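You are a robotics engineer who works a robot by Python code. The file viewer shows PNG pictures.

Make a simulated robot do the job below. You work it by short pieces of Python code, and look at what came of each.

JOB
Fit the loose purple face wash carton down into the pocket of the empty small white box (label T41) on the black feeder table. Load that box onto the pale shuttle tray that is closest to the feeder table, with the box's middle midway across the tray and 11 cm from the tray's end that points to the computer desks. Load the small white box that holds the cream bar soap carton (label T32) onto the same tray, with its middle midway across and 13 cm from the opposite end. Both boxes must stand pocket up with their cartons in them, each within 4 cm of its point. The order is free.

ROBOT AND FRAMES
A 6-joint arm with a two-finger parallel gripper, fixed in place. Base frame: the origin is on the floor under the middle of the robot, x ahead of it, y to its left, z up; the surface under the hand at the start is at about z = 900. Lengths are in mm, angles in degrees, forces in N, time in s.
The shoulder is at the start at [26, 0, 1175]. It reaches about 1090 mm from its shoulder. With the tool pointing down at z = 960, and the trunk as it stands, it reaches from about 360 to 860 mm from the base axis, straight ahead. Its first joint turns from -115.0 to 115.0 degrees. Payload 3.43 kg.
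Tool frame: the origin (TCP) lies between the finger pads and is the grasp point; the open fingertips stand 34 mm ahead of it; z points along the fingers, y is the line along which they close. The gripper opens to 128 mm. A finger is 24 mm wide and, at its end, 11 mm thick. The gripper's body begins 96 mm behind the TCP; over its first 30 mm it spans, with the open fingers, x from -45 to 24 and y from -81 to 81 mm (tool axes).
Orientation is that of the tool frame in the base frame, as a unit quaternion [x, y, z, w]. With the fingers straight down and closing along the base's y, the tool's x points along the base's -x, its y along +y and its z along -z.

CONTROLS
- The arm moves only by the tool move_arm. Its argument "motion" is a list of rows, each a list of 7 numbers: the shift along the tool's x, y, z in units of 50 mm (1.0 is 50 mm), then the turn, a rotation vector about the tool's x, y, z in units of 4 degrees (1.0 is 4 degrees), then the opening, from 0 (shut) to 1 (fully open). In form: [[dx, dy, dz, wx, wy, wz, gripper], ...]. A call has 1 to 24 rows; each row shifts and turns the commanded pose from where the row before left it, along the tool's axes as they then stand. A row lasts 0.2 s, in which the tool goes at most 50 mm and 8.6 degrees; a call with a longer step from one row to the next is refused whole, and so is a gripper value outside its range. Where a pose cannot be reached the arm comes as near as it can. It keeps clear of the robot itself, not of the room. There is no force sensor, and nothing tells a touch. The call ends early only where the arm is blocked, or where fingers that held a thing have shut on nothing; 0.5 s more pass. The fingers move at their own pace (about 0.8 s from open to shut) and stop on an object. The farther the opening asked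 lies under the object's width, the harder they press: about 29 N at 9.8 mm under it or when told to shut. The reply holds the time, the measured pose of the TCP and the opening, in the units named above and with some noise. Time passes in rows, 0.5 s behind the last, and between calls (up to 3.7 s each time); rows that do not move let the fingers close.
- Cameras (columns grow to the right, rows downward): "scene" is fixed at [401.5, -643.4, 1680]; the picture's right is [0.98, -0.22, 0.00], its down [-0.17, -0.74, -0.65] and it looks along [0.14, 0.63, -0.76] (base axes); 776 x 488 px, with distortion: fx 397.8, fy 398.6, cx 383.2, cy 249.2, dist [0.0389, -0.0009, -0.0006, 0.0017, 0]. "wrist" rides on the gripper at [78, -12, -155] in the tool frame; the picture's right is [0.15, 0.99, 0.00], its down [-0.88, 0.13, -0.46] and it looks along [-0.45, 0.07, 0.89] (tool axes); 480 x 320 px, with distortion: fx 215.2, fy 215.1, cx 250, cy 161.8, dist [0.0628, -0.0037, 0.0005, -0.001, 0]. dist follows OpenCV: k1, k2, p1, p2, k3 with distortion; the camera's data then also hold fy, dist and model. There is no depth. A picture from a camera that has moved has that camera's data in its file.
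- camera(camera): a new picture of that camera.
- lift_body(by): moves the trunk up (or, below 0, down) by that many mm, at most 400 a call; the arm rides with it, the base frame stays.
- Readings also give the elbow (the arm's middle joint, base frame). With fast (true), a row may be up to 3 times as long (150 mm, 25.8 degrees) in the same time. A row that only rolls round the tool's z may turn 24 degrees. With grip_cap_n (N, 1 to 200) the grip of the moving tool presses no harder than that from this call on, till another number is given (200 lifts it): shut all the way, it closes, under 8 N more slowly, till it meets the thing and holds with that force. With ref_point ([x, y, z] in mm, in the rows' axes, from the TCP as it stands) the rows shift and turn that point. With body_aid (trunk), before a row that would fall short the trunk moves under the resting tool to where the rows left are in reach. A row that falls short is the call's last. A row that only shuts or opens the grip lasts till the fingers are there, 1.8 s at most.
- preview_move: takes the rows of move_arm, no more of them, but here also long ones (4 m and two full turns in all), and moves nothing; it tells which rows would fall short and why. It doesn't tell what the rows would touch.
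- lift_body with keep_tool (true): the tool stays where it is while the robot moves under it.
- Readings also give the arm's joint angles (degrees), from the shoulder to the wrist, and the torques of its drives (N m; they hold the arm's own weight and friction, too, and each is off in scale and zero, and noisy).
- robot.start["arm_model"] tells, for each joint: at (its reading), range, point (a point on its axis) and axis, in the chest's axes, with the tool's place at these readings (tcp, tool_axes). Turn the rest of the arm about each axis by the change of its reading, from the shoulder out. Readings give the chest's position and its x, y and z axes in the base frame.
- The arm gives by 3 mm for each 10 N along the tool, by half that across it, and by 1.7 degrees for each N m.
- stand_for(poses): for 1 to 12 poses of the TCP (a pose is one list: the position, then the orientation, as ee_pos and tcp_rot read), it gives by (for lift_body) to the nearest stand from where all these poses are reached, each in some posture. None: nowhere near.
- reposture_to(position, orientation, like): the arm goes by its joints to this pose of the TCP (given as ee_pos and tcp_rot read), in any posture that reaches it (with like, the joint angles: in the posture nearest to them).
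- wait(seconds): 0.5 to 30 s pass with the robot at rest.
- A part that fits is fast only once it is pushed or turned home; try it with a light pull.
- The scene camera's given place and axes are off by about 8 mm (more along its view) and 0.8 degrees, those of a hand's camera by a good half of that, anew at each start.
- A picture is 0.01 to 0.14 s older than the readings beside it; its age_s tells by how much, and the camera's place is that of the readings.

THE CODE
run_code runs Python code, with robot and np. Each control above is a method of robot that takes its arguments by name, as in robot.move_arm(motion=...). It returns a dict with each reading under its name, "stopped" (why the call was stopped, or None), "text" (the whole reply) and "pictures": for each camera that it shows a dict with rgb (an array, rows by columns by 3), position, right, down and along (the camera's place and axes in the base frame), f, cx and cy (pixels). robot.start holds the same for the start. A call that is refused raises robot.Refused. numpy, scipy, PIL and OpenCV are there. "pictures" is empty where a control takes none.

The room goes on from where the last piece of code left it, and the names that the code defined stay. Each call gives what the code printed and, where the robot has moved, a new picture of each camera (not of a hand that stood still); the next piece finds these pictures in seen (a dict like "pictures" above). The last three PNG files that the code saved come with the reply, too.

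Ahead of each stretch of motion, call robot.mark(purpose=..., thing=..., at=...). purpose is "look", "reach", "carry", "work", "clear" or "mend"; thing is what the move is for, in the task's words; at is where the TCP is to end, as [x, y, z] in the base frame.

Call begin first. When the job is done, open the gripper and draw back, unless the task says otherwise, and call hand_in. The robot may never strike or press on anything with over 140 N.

Request:
begin()

```text
The code runs in /workdir/runs/start0.
time: 0.0
ee_pos: [562.9, 79.6, 1215.0]
tcp_rot: [-0.001, 1.0, 0.0, 0.0]
width: 128.0
joint angles: [-8.6, 13.0, 0.0, 97.6, 0.0, 69.4, 8.5]
joint torques: [-0.25, -19.24, -0.32, -12.18, -0.15, -0.08, 0.01]
elbow: [158.9, 20.9, 1574.7]
trunk travel left (down, up): [-690.0, 100.0]
chest position: [26.4, -0.3, 1174.7]
chest axes: [[1.0, 0.0004, 0.0], [-0.0004, 1.0, 0.0], [0.0, 0.0, 1.0]]
at 0 s; pictures: scene, wrist
```

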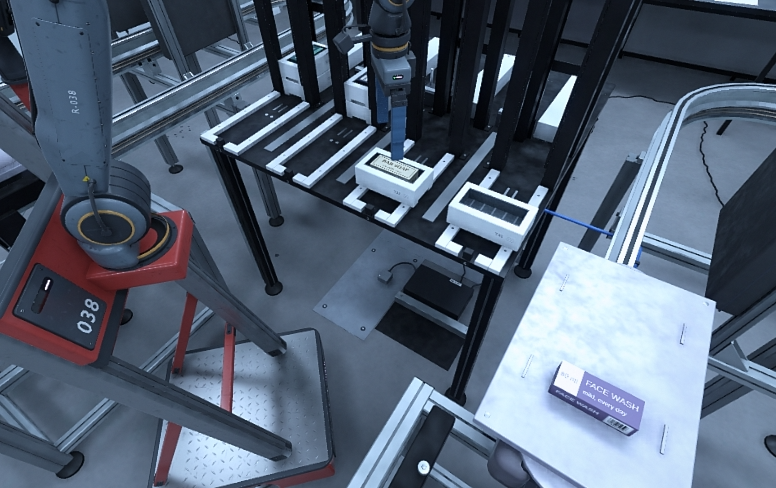

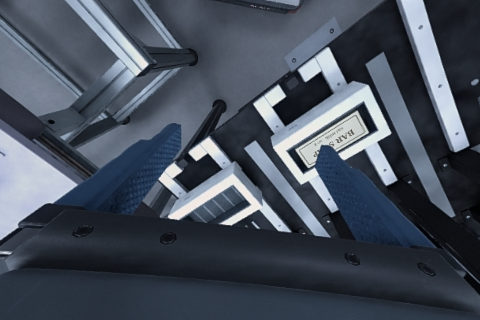

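```python
import numpy as np, cv2
from PIL import Image
st=robot.start
print({k:v for k,v in st.items() if k not in('pictures',)})
for c,p in st['pictures'].items():
    print(c,{k:v for k,v in p.items() if k!='rgb'})
S=st['pictures']['scene']; W0=st['pictures']['wrist']
def up(img,name,box=None,s=3):
    im=Image.fromarray(img)
    if box: im=im.crop(box)
    im=im.resize((int(im.width*s),int(im.height*s)),Image.BICUBIC); im.save(name)
up(S['rgb'],'s.png',s=2.2)
up(S['rgb'],'s2.png',(330,120,570,300),6)
up(W0['rgb'],'w.png',s=3)
```

```text
{'stopped': None, 'text': 'time: 0.0\nee_pos: [562.9, 79.6, 1215.0]\ntcp_rot: [-0.001, 1.0, 0.0, 0.0]\nwidth: 128.0\njoint angles: [-8.6, 13.0, 0.0, 97.6, 0.0, 69.4, 8.5]\njoint torques: [-0.25, -19.24, -0.32, -12.18, -0.15, -0.08, 0.01]\nelbow: [158.9, 20.9, 1574.7]\ntrunk travel left (down, up): [-690.0, 100.0]\nchest position: [26.4, -0.3, 1174.7]\nchest axes: [[1.0, 0.0004, 0.0], [-0.0004, 1.0, 0.0], [0.0, 0.0, 1.0]]', 'time': 0.0, 'ee_pos': [562.9, 79.6, 1215.0], 'tcp_rot': [-0.001, 1.0, 0.0, 0.0], 'width': 128.0, 'joint angles': [-8.6, 13.0, 0.0, 97.6, 0.0, 69.4, 8.5], 'joint torques': [-0.25, -19.24, -0.32, -12.18, -0.15, -0.08, 0.01], 'elbow': [158.9, 20.9, 1574.7], 'trunk travel left (down, up)': [-690.0, 100.0], 'chest position': [26.4, -0.3, 1174.7], 'chest axes': [[1.0, 0.0004, 0.0], [-0.0004, 1.0, 0.0], [0.0, 0.0, 1.0]], 'arm_model': {'at': [-8.56, 12.99, 0.0, 97.59, 0.0, 69.42, 8.53], 'range': [[-112.0, 112.0], [-18.0, 155.0], [0.0, 0.0], [2.0, 147.0], [-164.0, 164.0], [-115.0, 115.0], [-172.0, 172.0]], 'point': [[0.0, 0.0, -99.9], [0.0, 0.0, 0.1], [28.0, 4.2, 122.9], [132.9, 19.9, 400.1], [271.6, 40.8, 391.3], [536.0, 80.6, 290.9], [536.0, 80.6, 220.9]], 'axis': [[0.0, 0.0, -1.0], [-0.1488, 0.9889, 0.0], [0.0, 0.0, 0.0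], [-0.1488, 0.9889, 0.0], [0.9258, 0.1393, -0.3515], [-0.1488, 0.9889, 0.0], [0.0, 0.0, -1.0]], 'slides': [False, False, False, False, False, False, False], 'tcp': [536.0, 80.6, 39.9], 'tool_axes': [[-1.0, -0.0004, 0.0], [-0.0004, 1.0, 0.0], [0.0, 0.0, -1.0]]}}
scene {'position': array([ 401.5, -643.4, 1680. ]), 'right': array([ 0.9756, -0.2194,  0.    ]), 'down': array([-0.1668, -0.7419, -0.6494]), 'along': array([ 0.1425,  0.6336, -0.7604]), 'f': 397.8, 'cx': 383.2, 'cy': 249.2, 'fy': 398.6, 'dist': array([ 0.0389, -0.0009, -0.0006,  0.0017,  0.    ]), 'model': 'radial', 'age_s': 0.019}
wrist {'position': array([ 485.2,   69.5, 1370.9]), 'right': array([-1.466e-01,  9.892e-01, -6.000e-04]), 'down': array([0.8798, 0.1307, 0.4569]), 'along': array([ 0.4521,  0.0665, -0.8895]), 'f': 215.2, 'cx': 250.0, 'cy': 161.8, 'fy': 215.1, 'dist': array([ 0.0628, -0.0037,  0.0005, -0.001 ,  0.    ]), 'model': 'radial', 'age_s': 0.019}
at 0 s; pictures: s.png, s2.png, w.png
```

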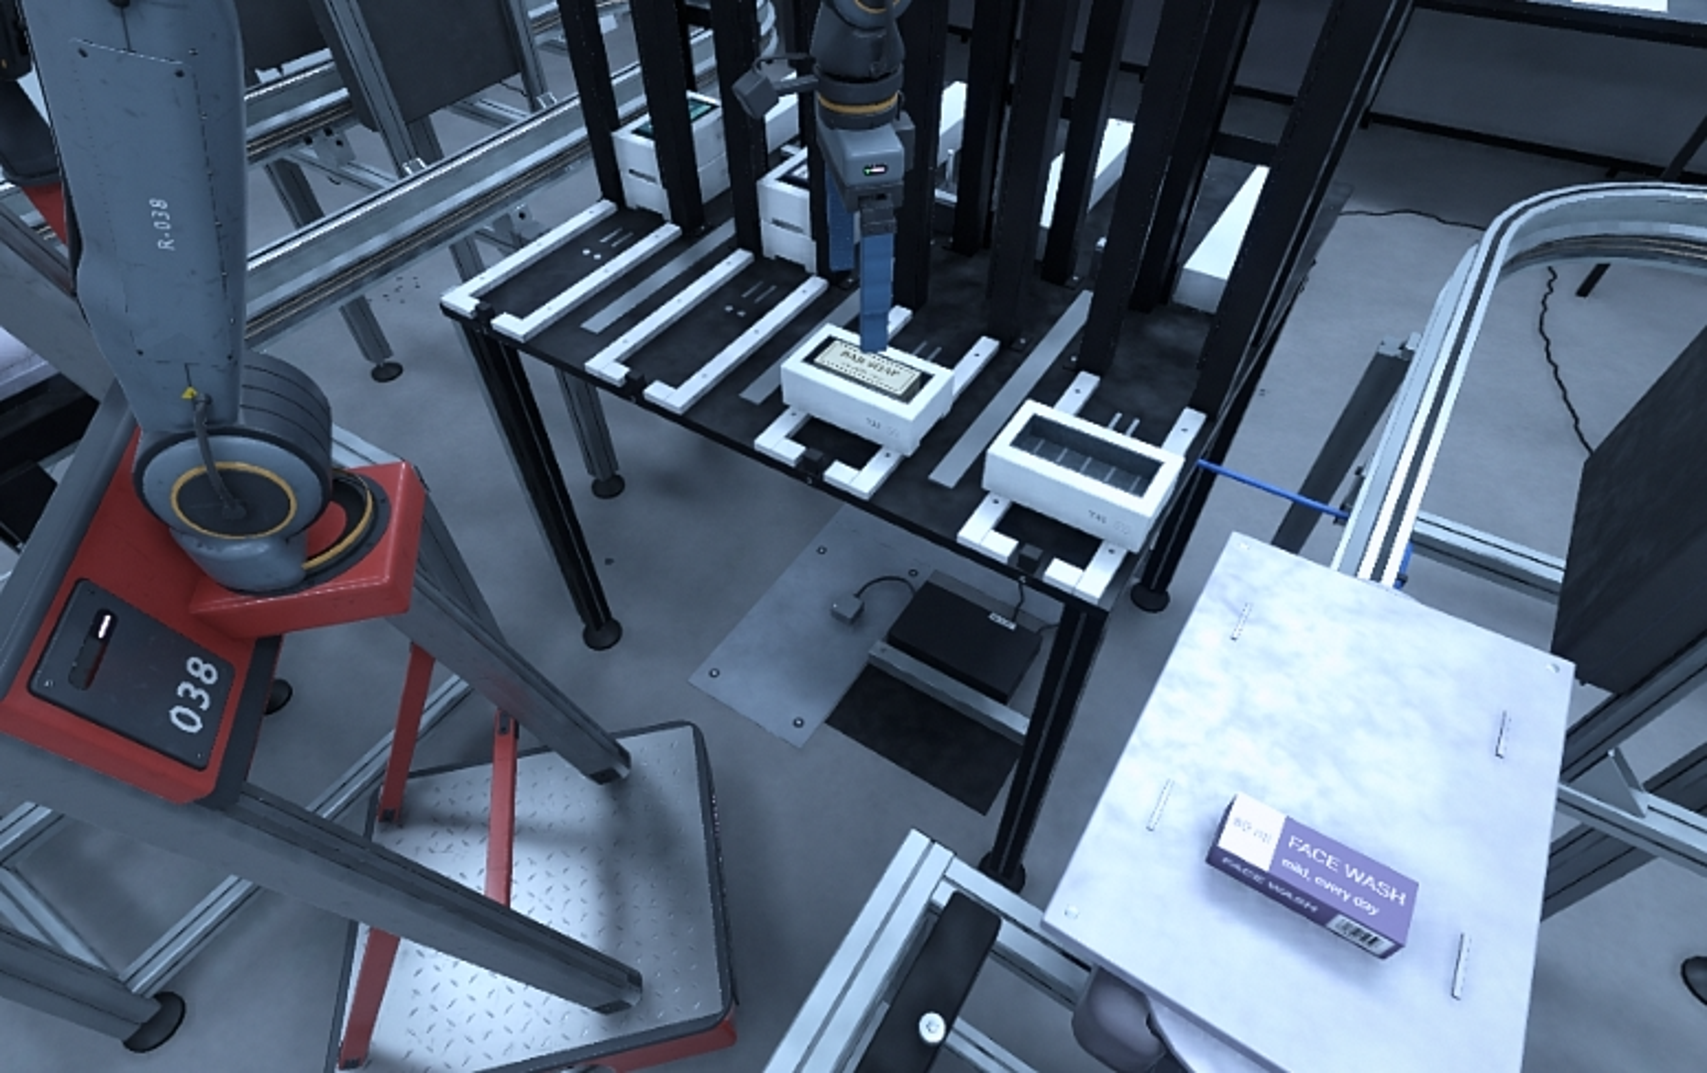

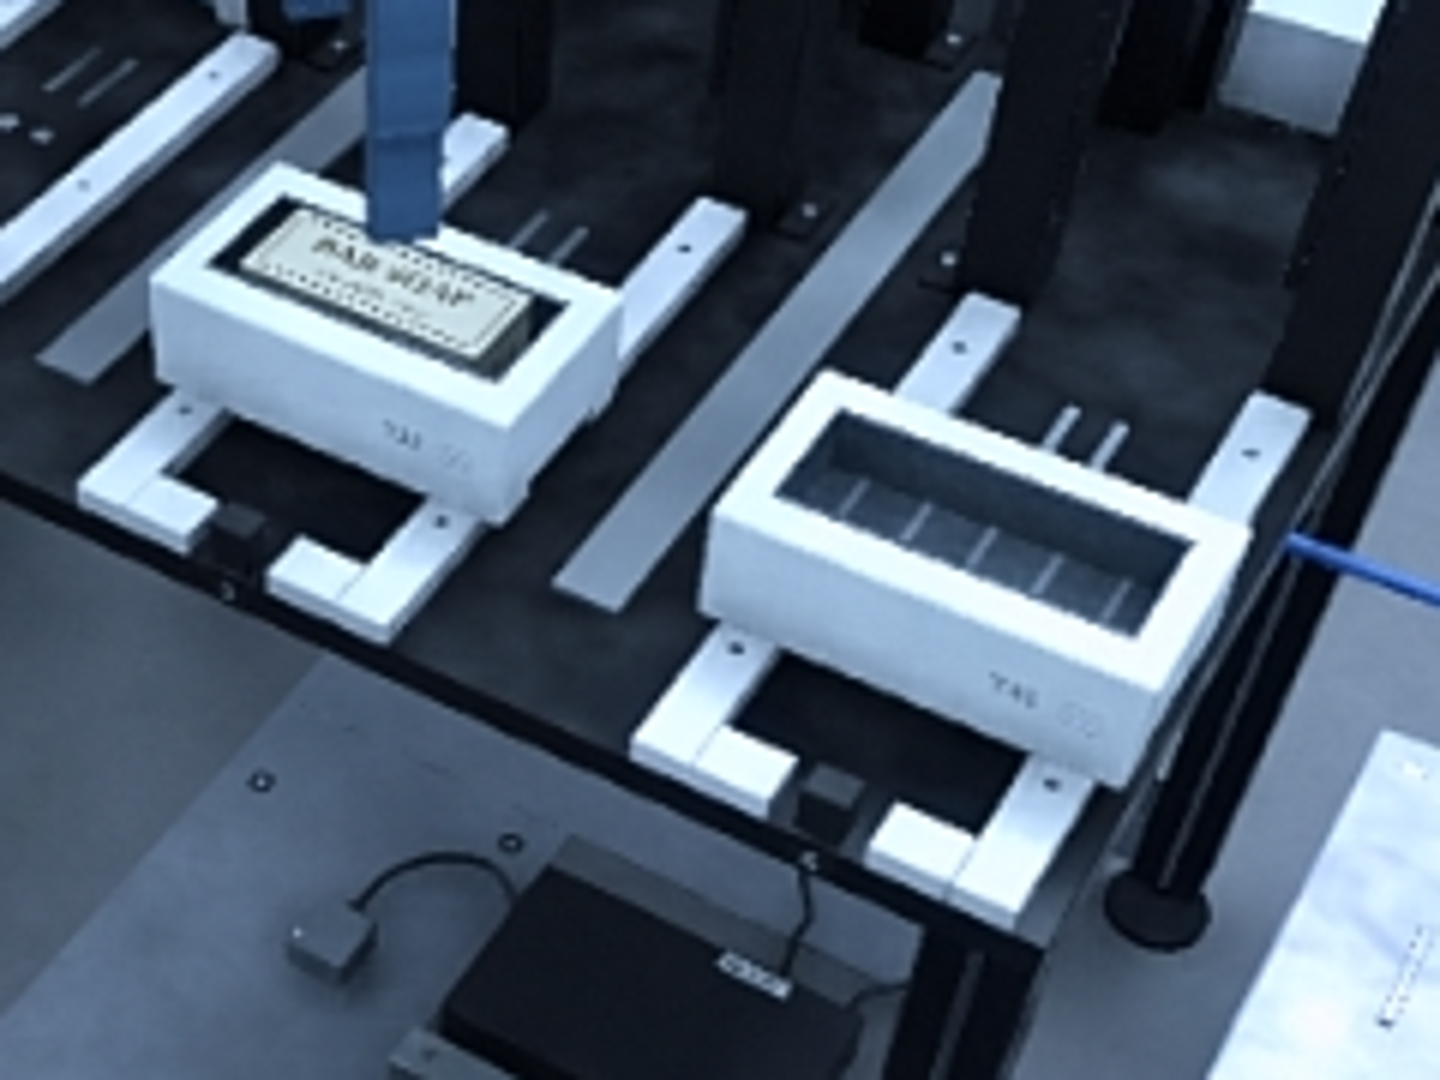

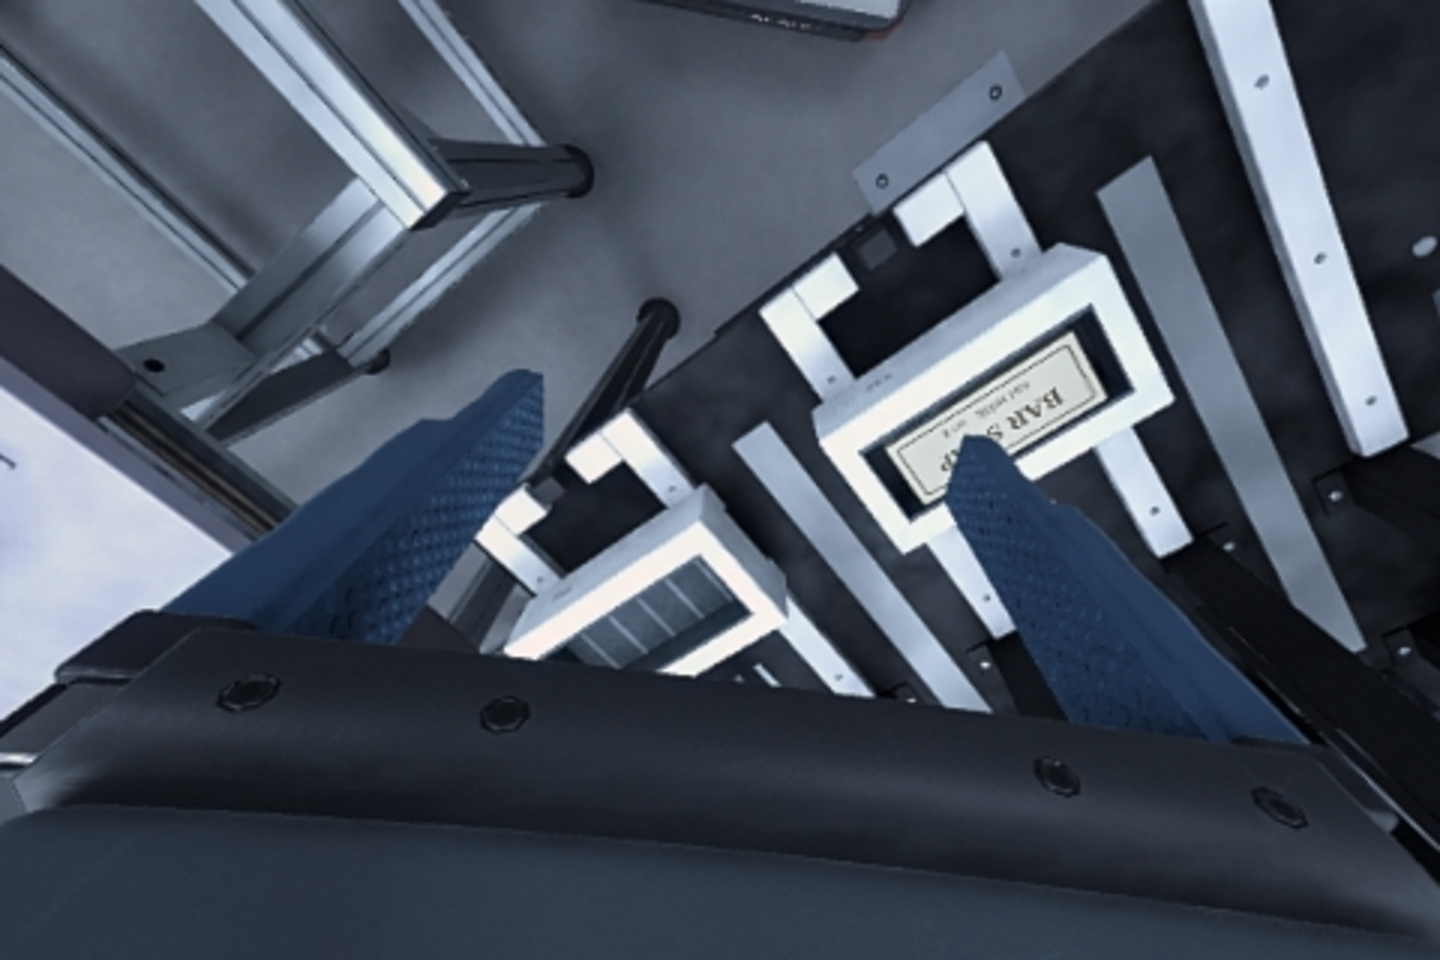

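```python
from scipy.spatial.transform import Rotation as Rot
def avg(cam,n=6):
    ps=[robot.camera(camera=cam)['pictures'][cam] for _ in range(n)]
    p=dict(ps[-1]); p['rgb']=np.clip(np.mean([q['rgb'].astype(float) for q in ps],0)+.5,0,255).astype(np.uint8)
    for k in('position','right','down','along'): p[k]=np.mean([q[k] for q in ps],0)
    return p
def Kof(p): return np.array([[p['f'],0,p['cx']],[0,p['fy'],p['cy']],[0,0,1.]])
def Rof(p):
    R=np.array([p['right'],p['down'],p['along']]); u,_,vt=np.linalg.svd(R); return u@vt
def ray(p,uv):
    n=cv2.undistortPoints(np.array([[uv]],float),Kof(p),np.array(p['dist']))[0,0]
    d=Rof(p).T@np.array([n[0],n[1],1]); return np.array(p['position'],float),d/np.linalg.norm(d)
def onz(p,uv,z):
    o,d=ray(p,uv); return o+d*(z-o[2])/d[2]
def proj(p,X):
    X=np.atleast_2d(np.array(X,float)); Xc=(X-p['position'])@Rof(p).T
    return cv2.projectPoints(Xc,np.zeros(3),np.zeros(3),Kof(p),np.array(p['dist']))[0][:,0]
def tri(*obs):
    A=np.zeros((3,3));b=np.zeros(3);rs=[ray(p,uv) for p,uv in obs]
    for o,d in rs:
        M=np.eye(3)-np.outer(d,d);A+=M;b+=M@o
    X=np.linalg.solve(A,b)
    return X,[round(float(np.linalg.norm(np.cross(X-o,d))),1) for o,d in rs]
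def zoom(p,name,box,s,pts=None,lines=None,gamma=1.0,grid=True):
    # ticks are in pixel-centre coordinates
    x0,y0,x1,y1=box
    im=p['rgb'][y0:y1,x0:x1]
    im=(255*(im/255.)**gamma).astype(np.uint8)
    im=cv2.resize(im,None,fx=s,fy=s,interpolation=cv2.INTER_CUBIC)
    f=lambda u,v:(int(round((u-x0+.5)*s-.5)),int(round((v-y0+.5)*s-.5)))
    if grid:
      for u in range((x0//10+1)*10,x1,10):
        cv2.line(im,f(u,y0),(f(u,y0)[0],14),(255,255,0),1); cv2.putText(im,str(u),(f(u,y0)[0]-14,28),0,.42,(255,80,0),1)
      for v in range((y0//10+1)*10,y1,10):
        cv2.line(im,f(x0,v),(14,f(x0,v)[1]),(255,255,0),1); cv2.putText(im,str(v),(16,f(x0,v)[1]+4),0,.42,(255,80,0),1)
    if pts is not None:
        for q in pts: cv2.circle(im,f(*q),3,(255,0,0),1)
    if lines is not None:
        for L in lines:
            for a,b in zip(L[:-1],L[1:]): cv2.line(im,f(*a),f(*b),(255,0,0),1,cv2.LINE_AA)
    Image.fromarray(im).save(name)
np.set_printoptions(precision=1,suppress=True)
S=avg('scene'); W0=avg('wrist')
zoom(S,'a.png',(430,165,560,270),11,gamma=1.8)
zoom(S,'b.png',(340,135,450,220),12,gamma=1.8)
zoom(W0,'c.png',(150,60,410,240),6,gamma=1.8)
```

```text
at 0 s; pictures: a.png, b.png, c.png
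```

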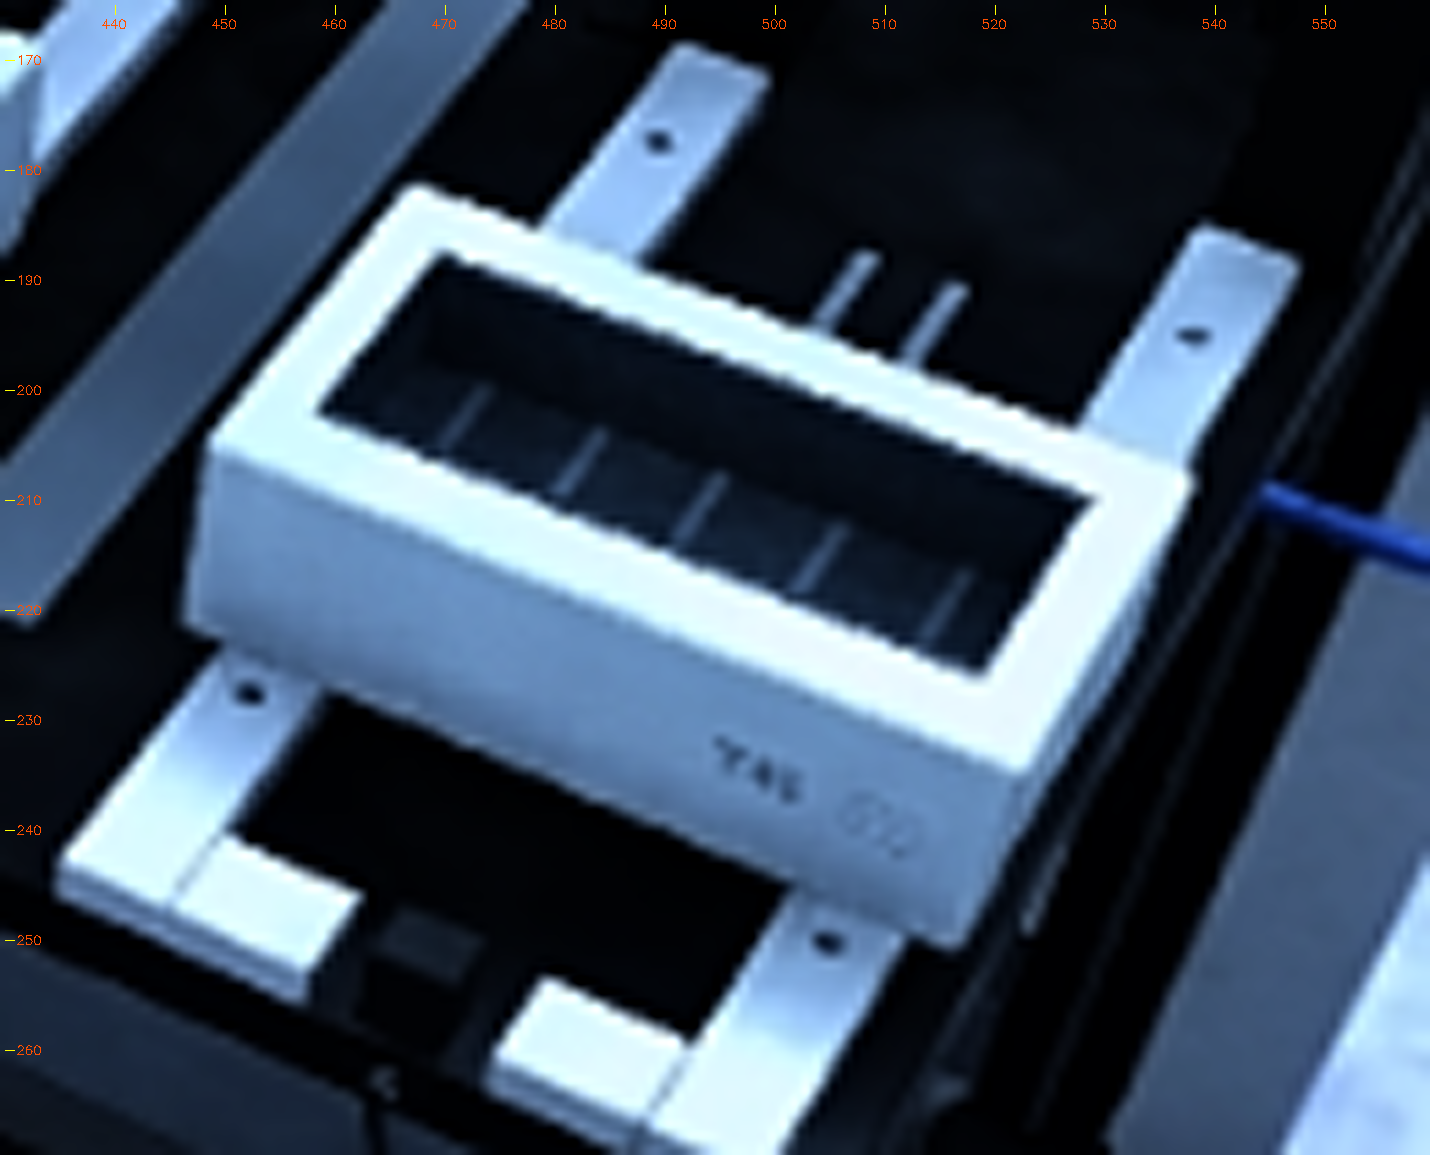

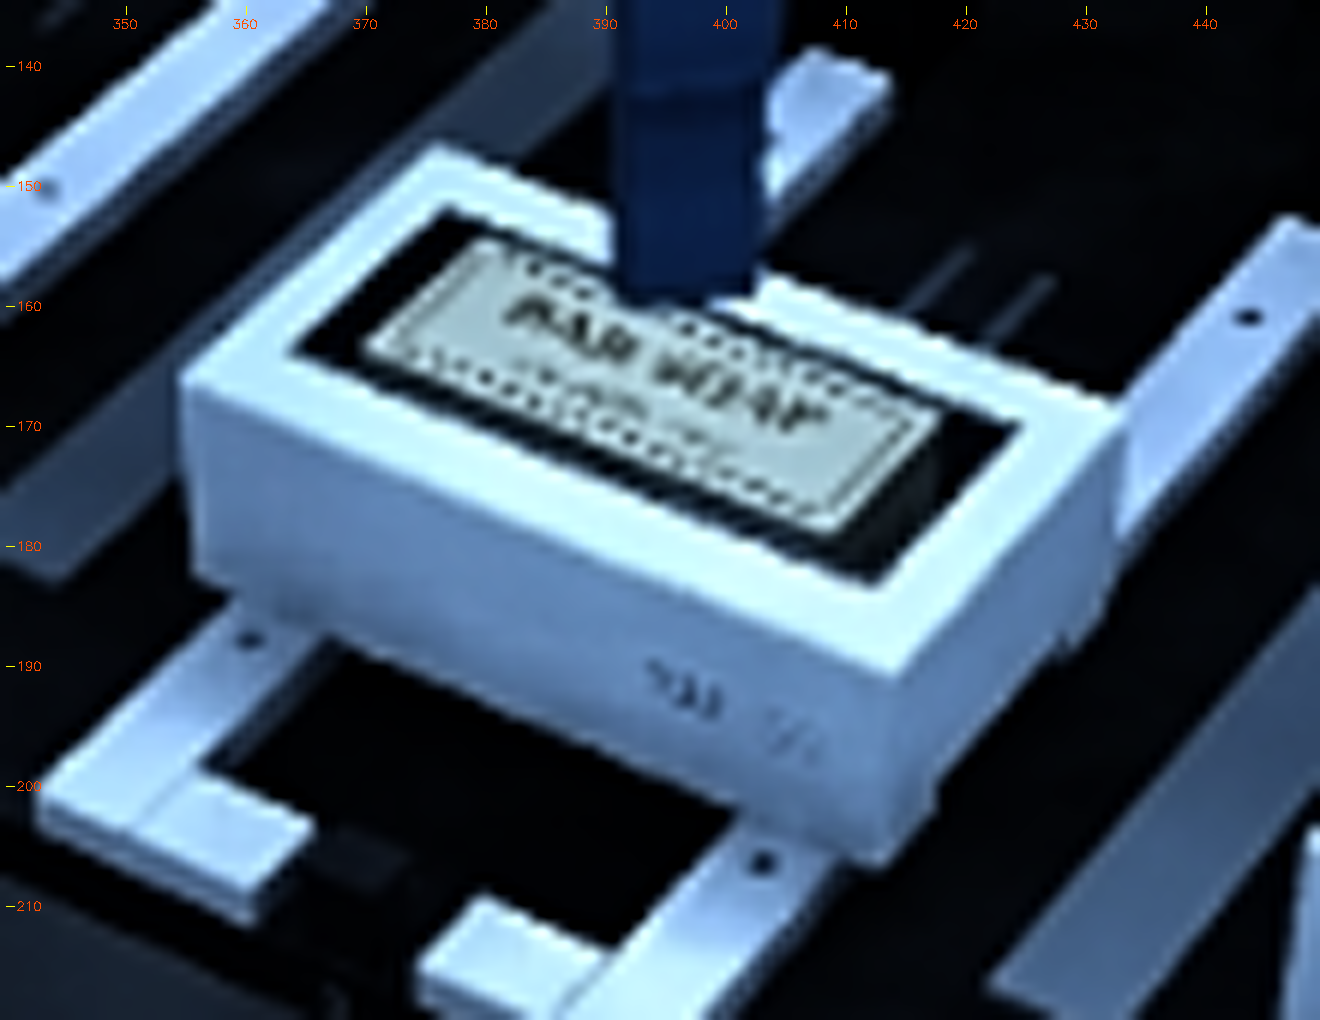

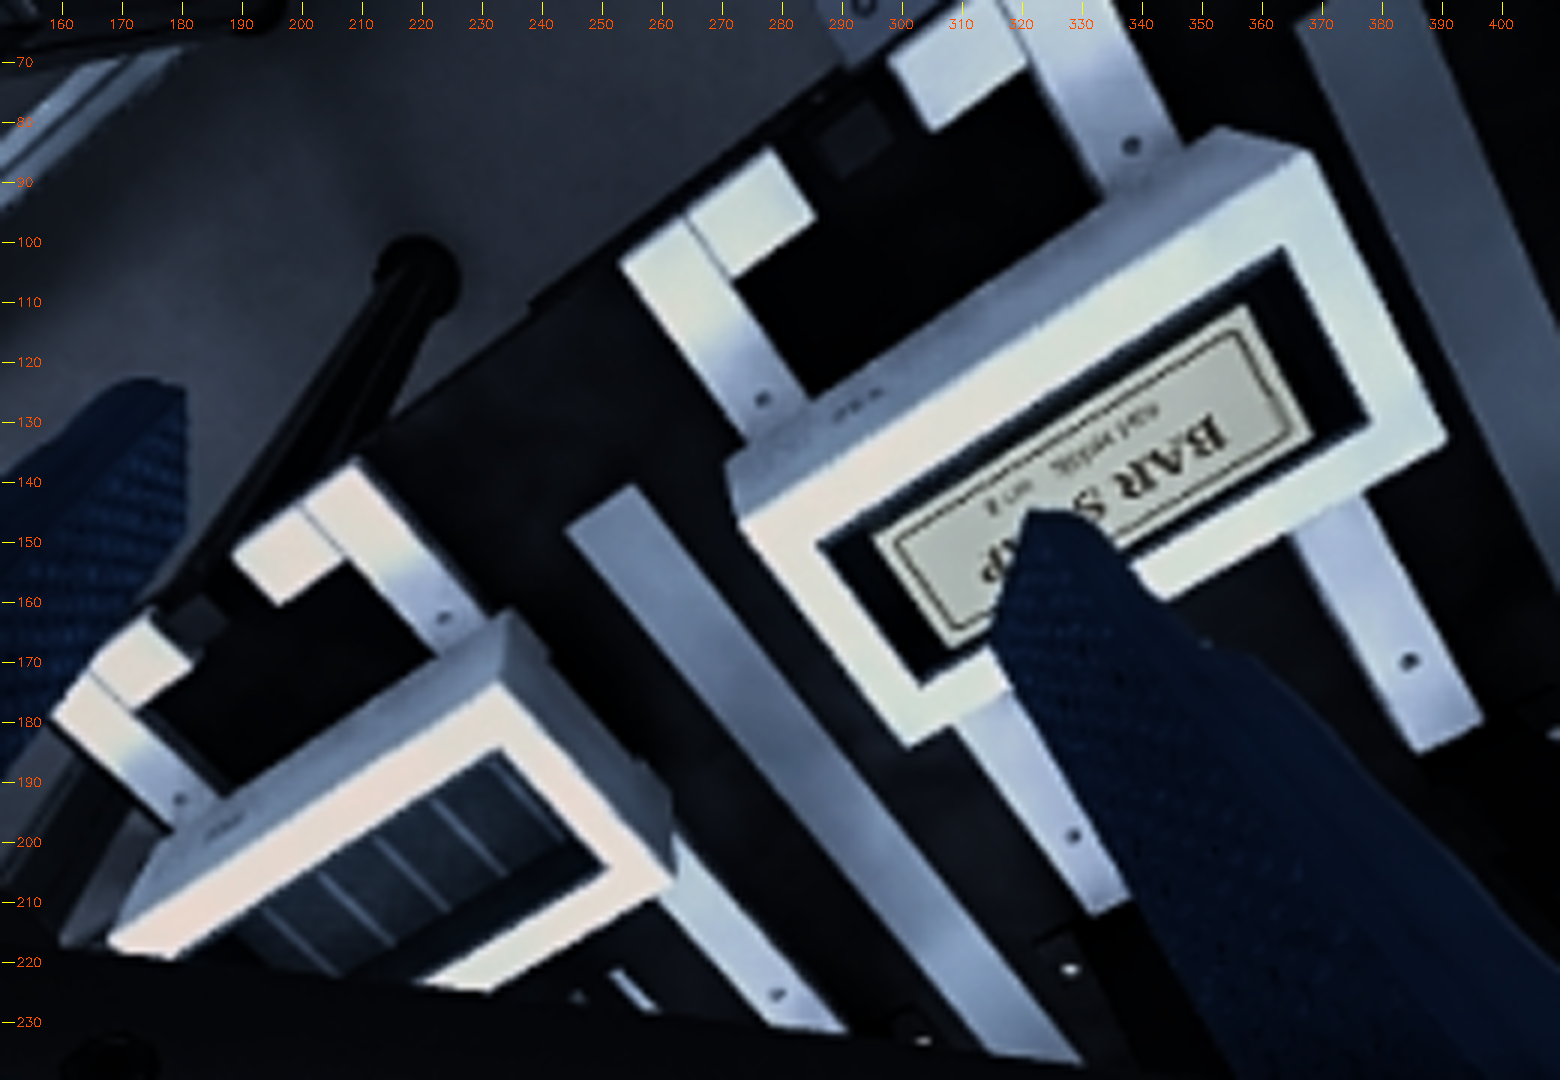

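```python
def px(box,s): return lambda X,Y:(box[0]+(X+.5)/s-.5, box[1]+(Y+.5)/s-.5)
a=px((430,165),11); b=px((340,135),12); c=px((150,60),6)
pairs={
'A_fl':(a(208,438),c(499,680)),'A_fr':(a(1024,775),c(106,940)),'A_bl':(a(412,182),c(678,881)),
'Ap_fl':(a(315,412),c(499,748)),'Ap_bl':(a(442,249),c(610,868)),
'A_fl_bot':(a(184,622),c(507,607)),
'B_fl':(b(179,377),c(1310,151)),'B_fr':(b(893,678),c(738,523)),'B_bl':(b(436,143),c(1449,439)),'B_br':(b(1128,406),c(907,749)),
'Bp_fl':(b(287,352),c(1284,246)),'Bp_fr':(b(876,588),c(817,544)),'Bp_bl':(b(447,205),c(1371,423)),'Bp_br':(b(1023,425),c(920,685)),
'B_fl_bot':(b(194,576),c(1222,125)),'B_fr_bot':(b(880,870),c(724,464)),
's1':(a(249,693),c(444,618)),'s2':(a(828,942),c(180,799)),'s3':(a(657,141),c(778,993)),
's4':(b(249,639),c(1132,146)),'s5':(b(763,863),c(763,399)),'s6':(b(1248,317),c(1074,836)),
'r1':(a(364,896),c(278,606)),'r2':(a(545,976),c(193,664)),'r3':(b(316,824),c(933,133)),'r4':(b(483,896),c(817,216)),
}
P={}
for k,(u,v) in pairs.items():
    X,e=tri((S,u),(W0,v));P[k]=X;print(k,X,e)
zoom(S,'a.png',(535,345,660,450),11,gamma=1.3)
zoom(S,'b.png',(460,225,740,488),5,gamma=1.5)
zoom(S,'c.png',(540,0,776,160),6,gamma=.6)
```

```text
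A_fl [732.5  67.1 959.7] [4.7, 4.7]
A_fr [873.9 -76.6 960.9] [3.0, 3.0]
A_bl [816.3 149.5 955.4] [3.4, 3.4]
Ap_fl [761.3  70.5 959.5] [3.9, 3.9]
Ap_bl [812.9 121.1 957.5] [3.9, 3.9]
A_fl_bot [733.6  66.  898.6] [4.9, 4.9]
B_fl [517.7 284.1 959.8] [6.9, 6.9]
B_fr [659.5 142.6 955.8] [5.0, 5.0]
B_bl [599.5 371.9 951.1] [7.2, 7.2]
B_br [742.4 225.7 954. ] [4.1, 4.1]
Bp_fl [545.1 289.  958.2] [7.0, 7.0]
Bp_fr [663.1 171.4 957.4] [5.3, 5.3]
Bp_bl [596.8 343.3 952.9] [6.7, 6.7]
Bp_br [714.4 223.  954.9] [4.9, 4.9]
B_fl_bot [517.7 284.  898.4] [7.3, 7.3]
B_fr_bot [659.9 142.5 896.6] [5.0, 5.0]
s1 [742.6  40.8 897.2] [4.3, 4.3]
s2 [847.8 -65.7 898.3] [3.4, 3.4]
s3 [926.6 222.  890.8] [2.7, 2.7]
s4 [527.4 256.9 898.6] [6.6, 6.6]
s5 [633.1 152.3 895.5] [5.7, 5.7]
s6 [819.3 339.6 883.4] [3.5, 3.5]
r1 [747.5 -27.2 896.4] [4.4, 4.4]
r2 [779.3 -60.9 897.9] [4.3, 4.3]
r3 [531.9 189.5 896.7] [5.8, 5.8]
r4 [565.  156.8 895.8] [6.5, 6.5]
at 0 s; pictures: a.png, b.png, c.png
```

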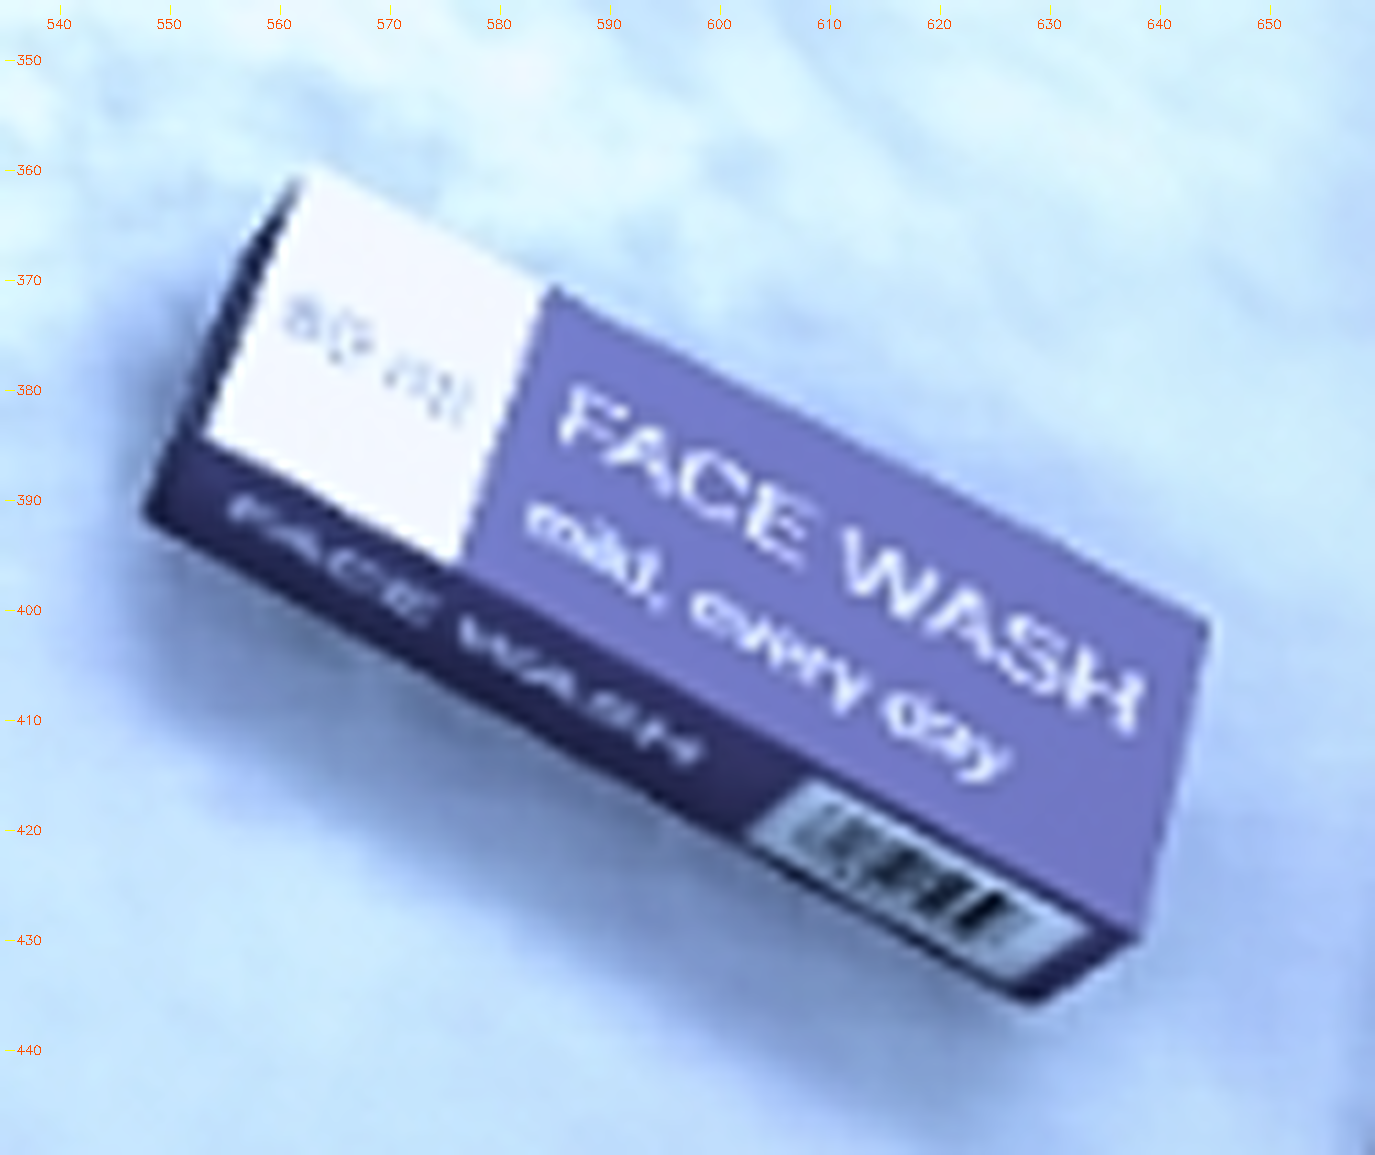

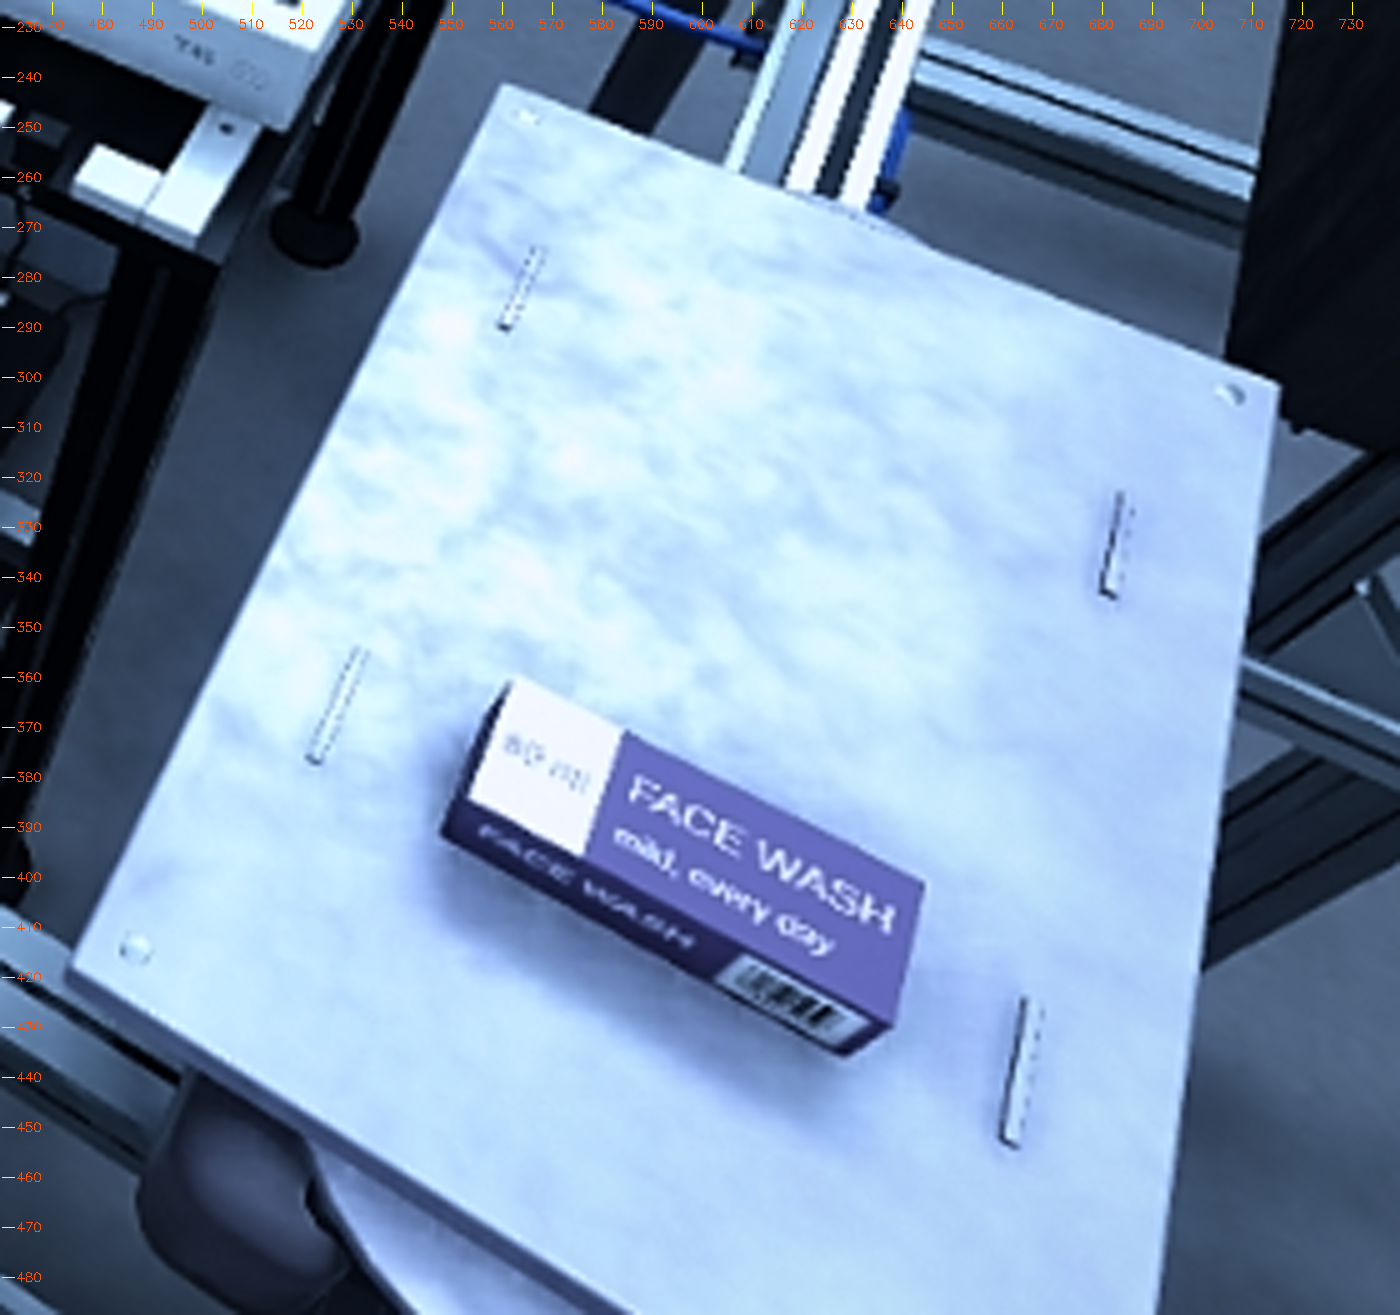

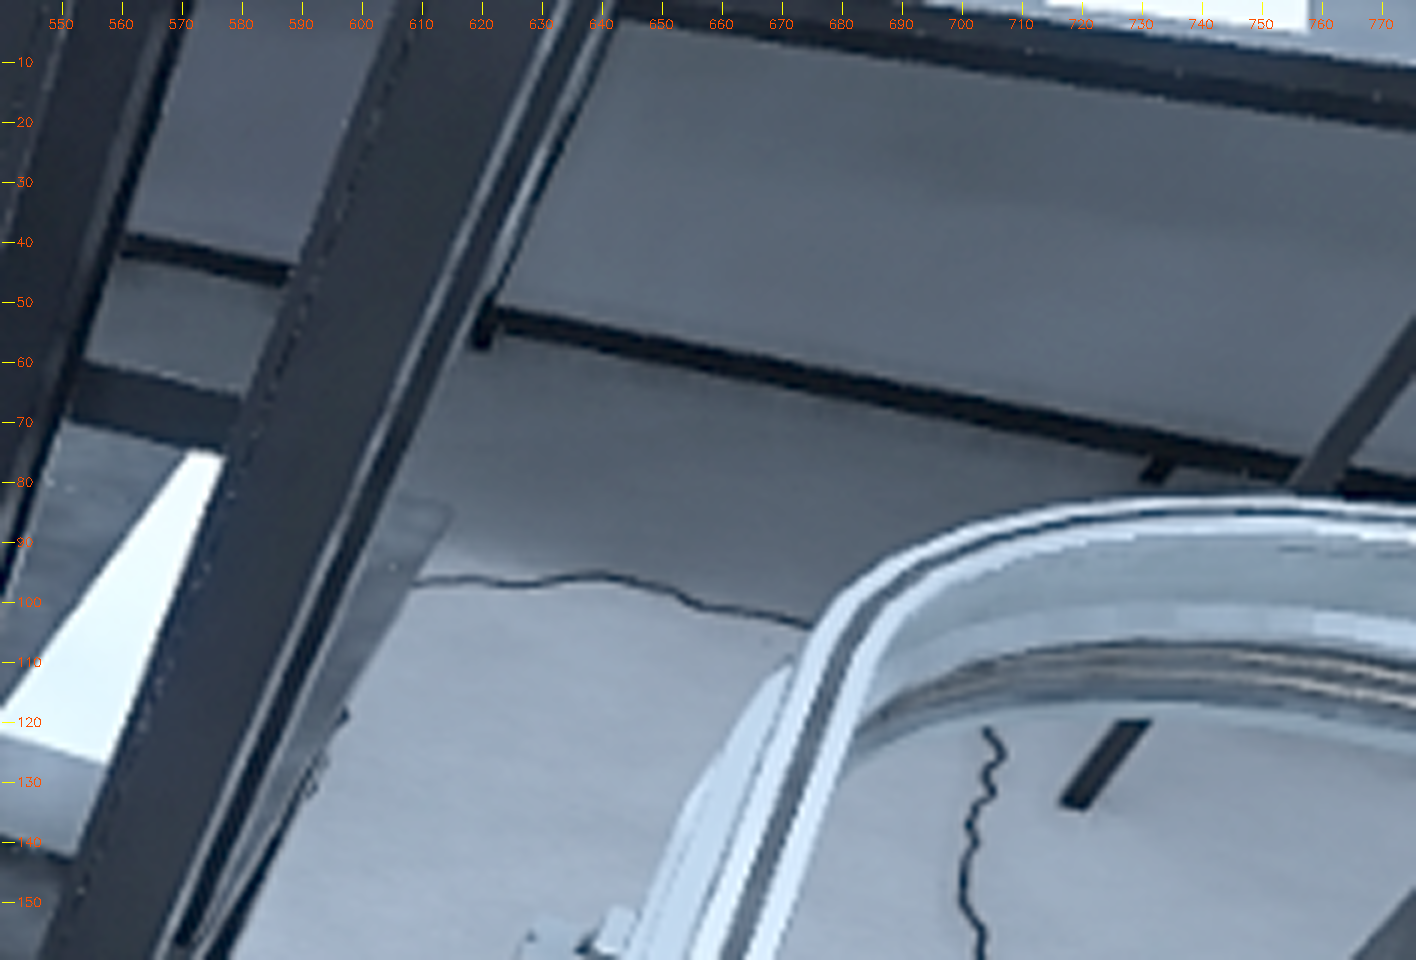

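```python
zoom(W0,'a.png',(0,0,240,210),6,gamma=1)
zoom(S,'b.png',(325,0,435,175),8,gamma=.7)
zoom(S,'c.png',(300,200,560,488),5,gamma=.8)
t=px((460,225),5)
for uv in [t(362,650),t(315,762),t(505,327),t(537,248)]:
    print(tri((S,uv),(W0,(3.8,154))))
```

```text
(array([ 746.4, -372.3,  971.4]), [4.9, 4.9])
(array([ 741.9, -394.9,  944.4]), [13.7, 13.7])
(array([ 753.2, -311.7, 1056.5]), [56.4, 56.4])
(array([ 752.8, -297.9, 1078. ]), [67.7, 67.7])
at 0 s; pictures: a.png, b.png, c.png
```

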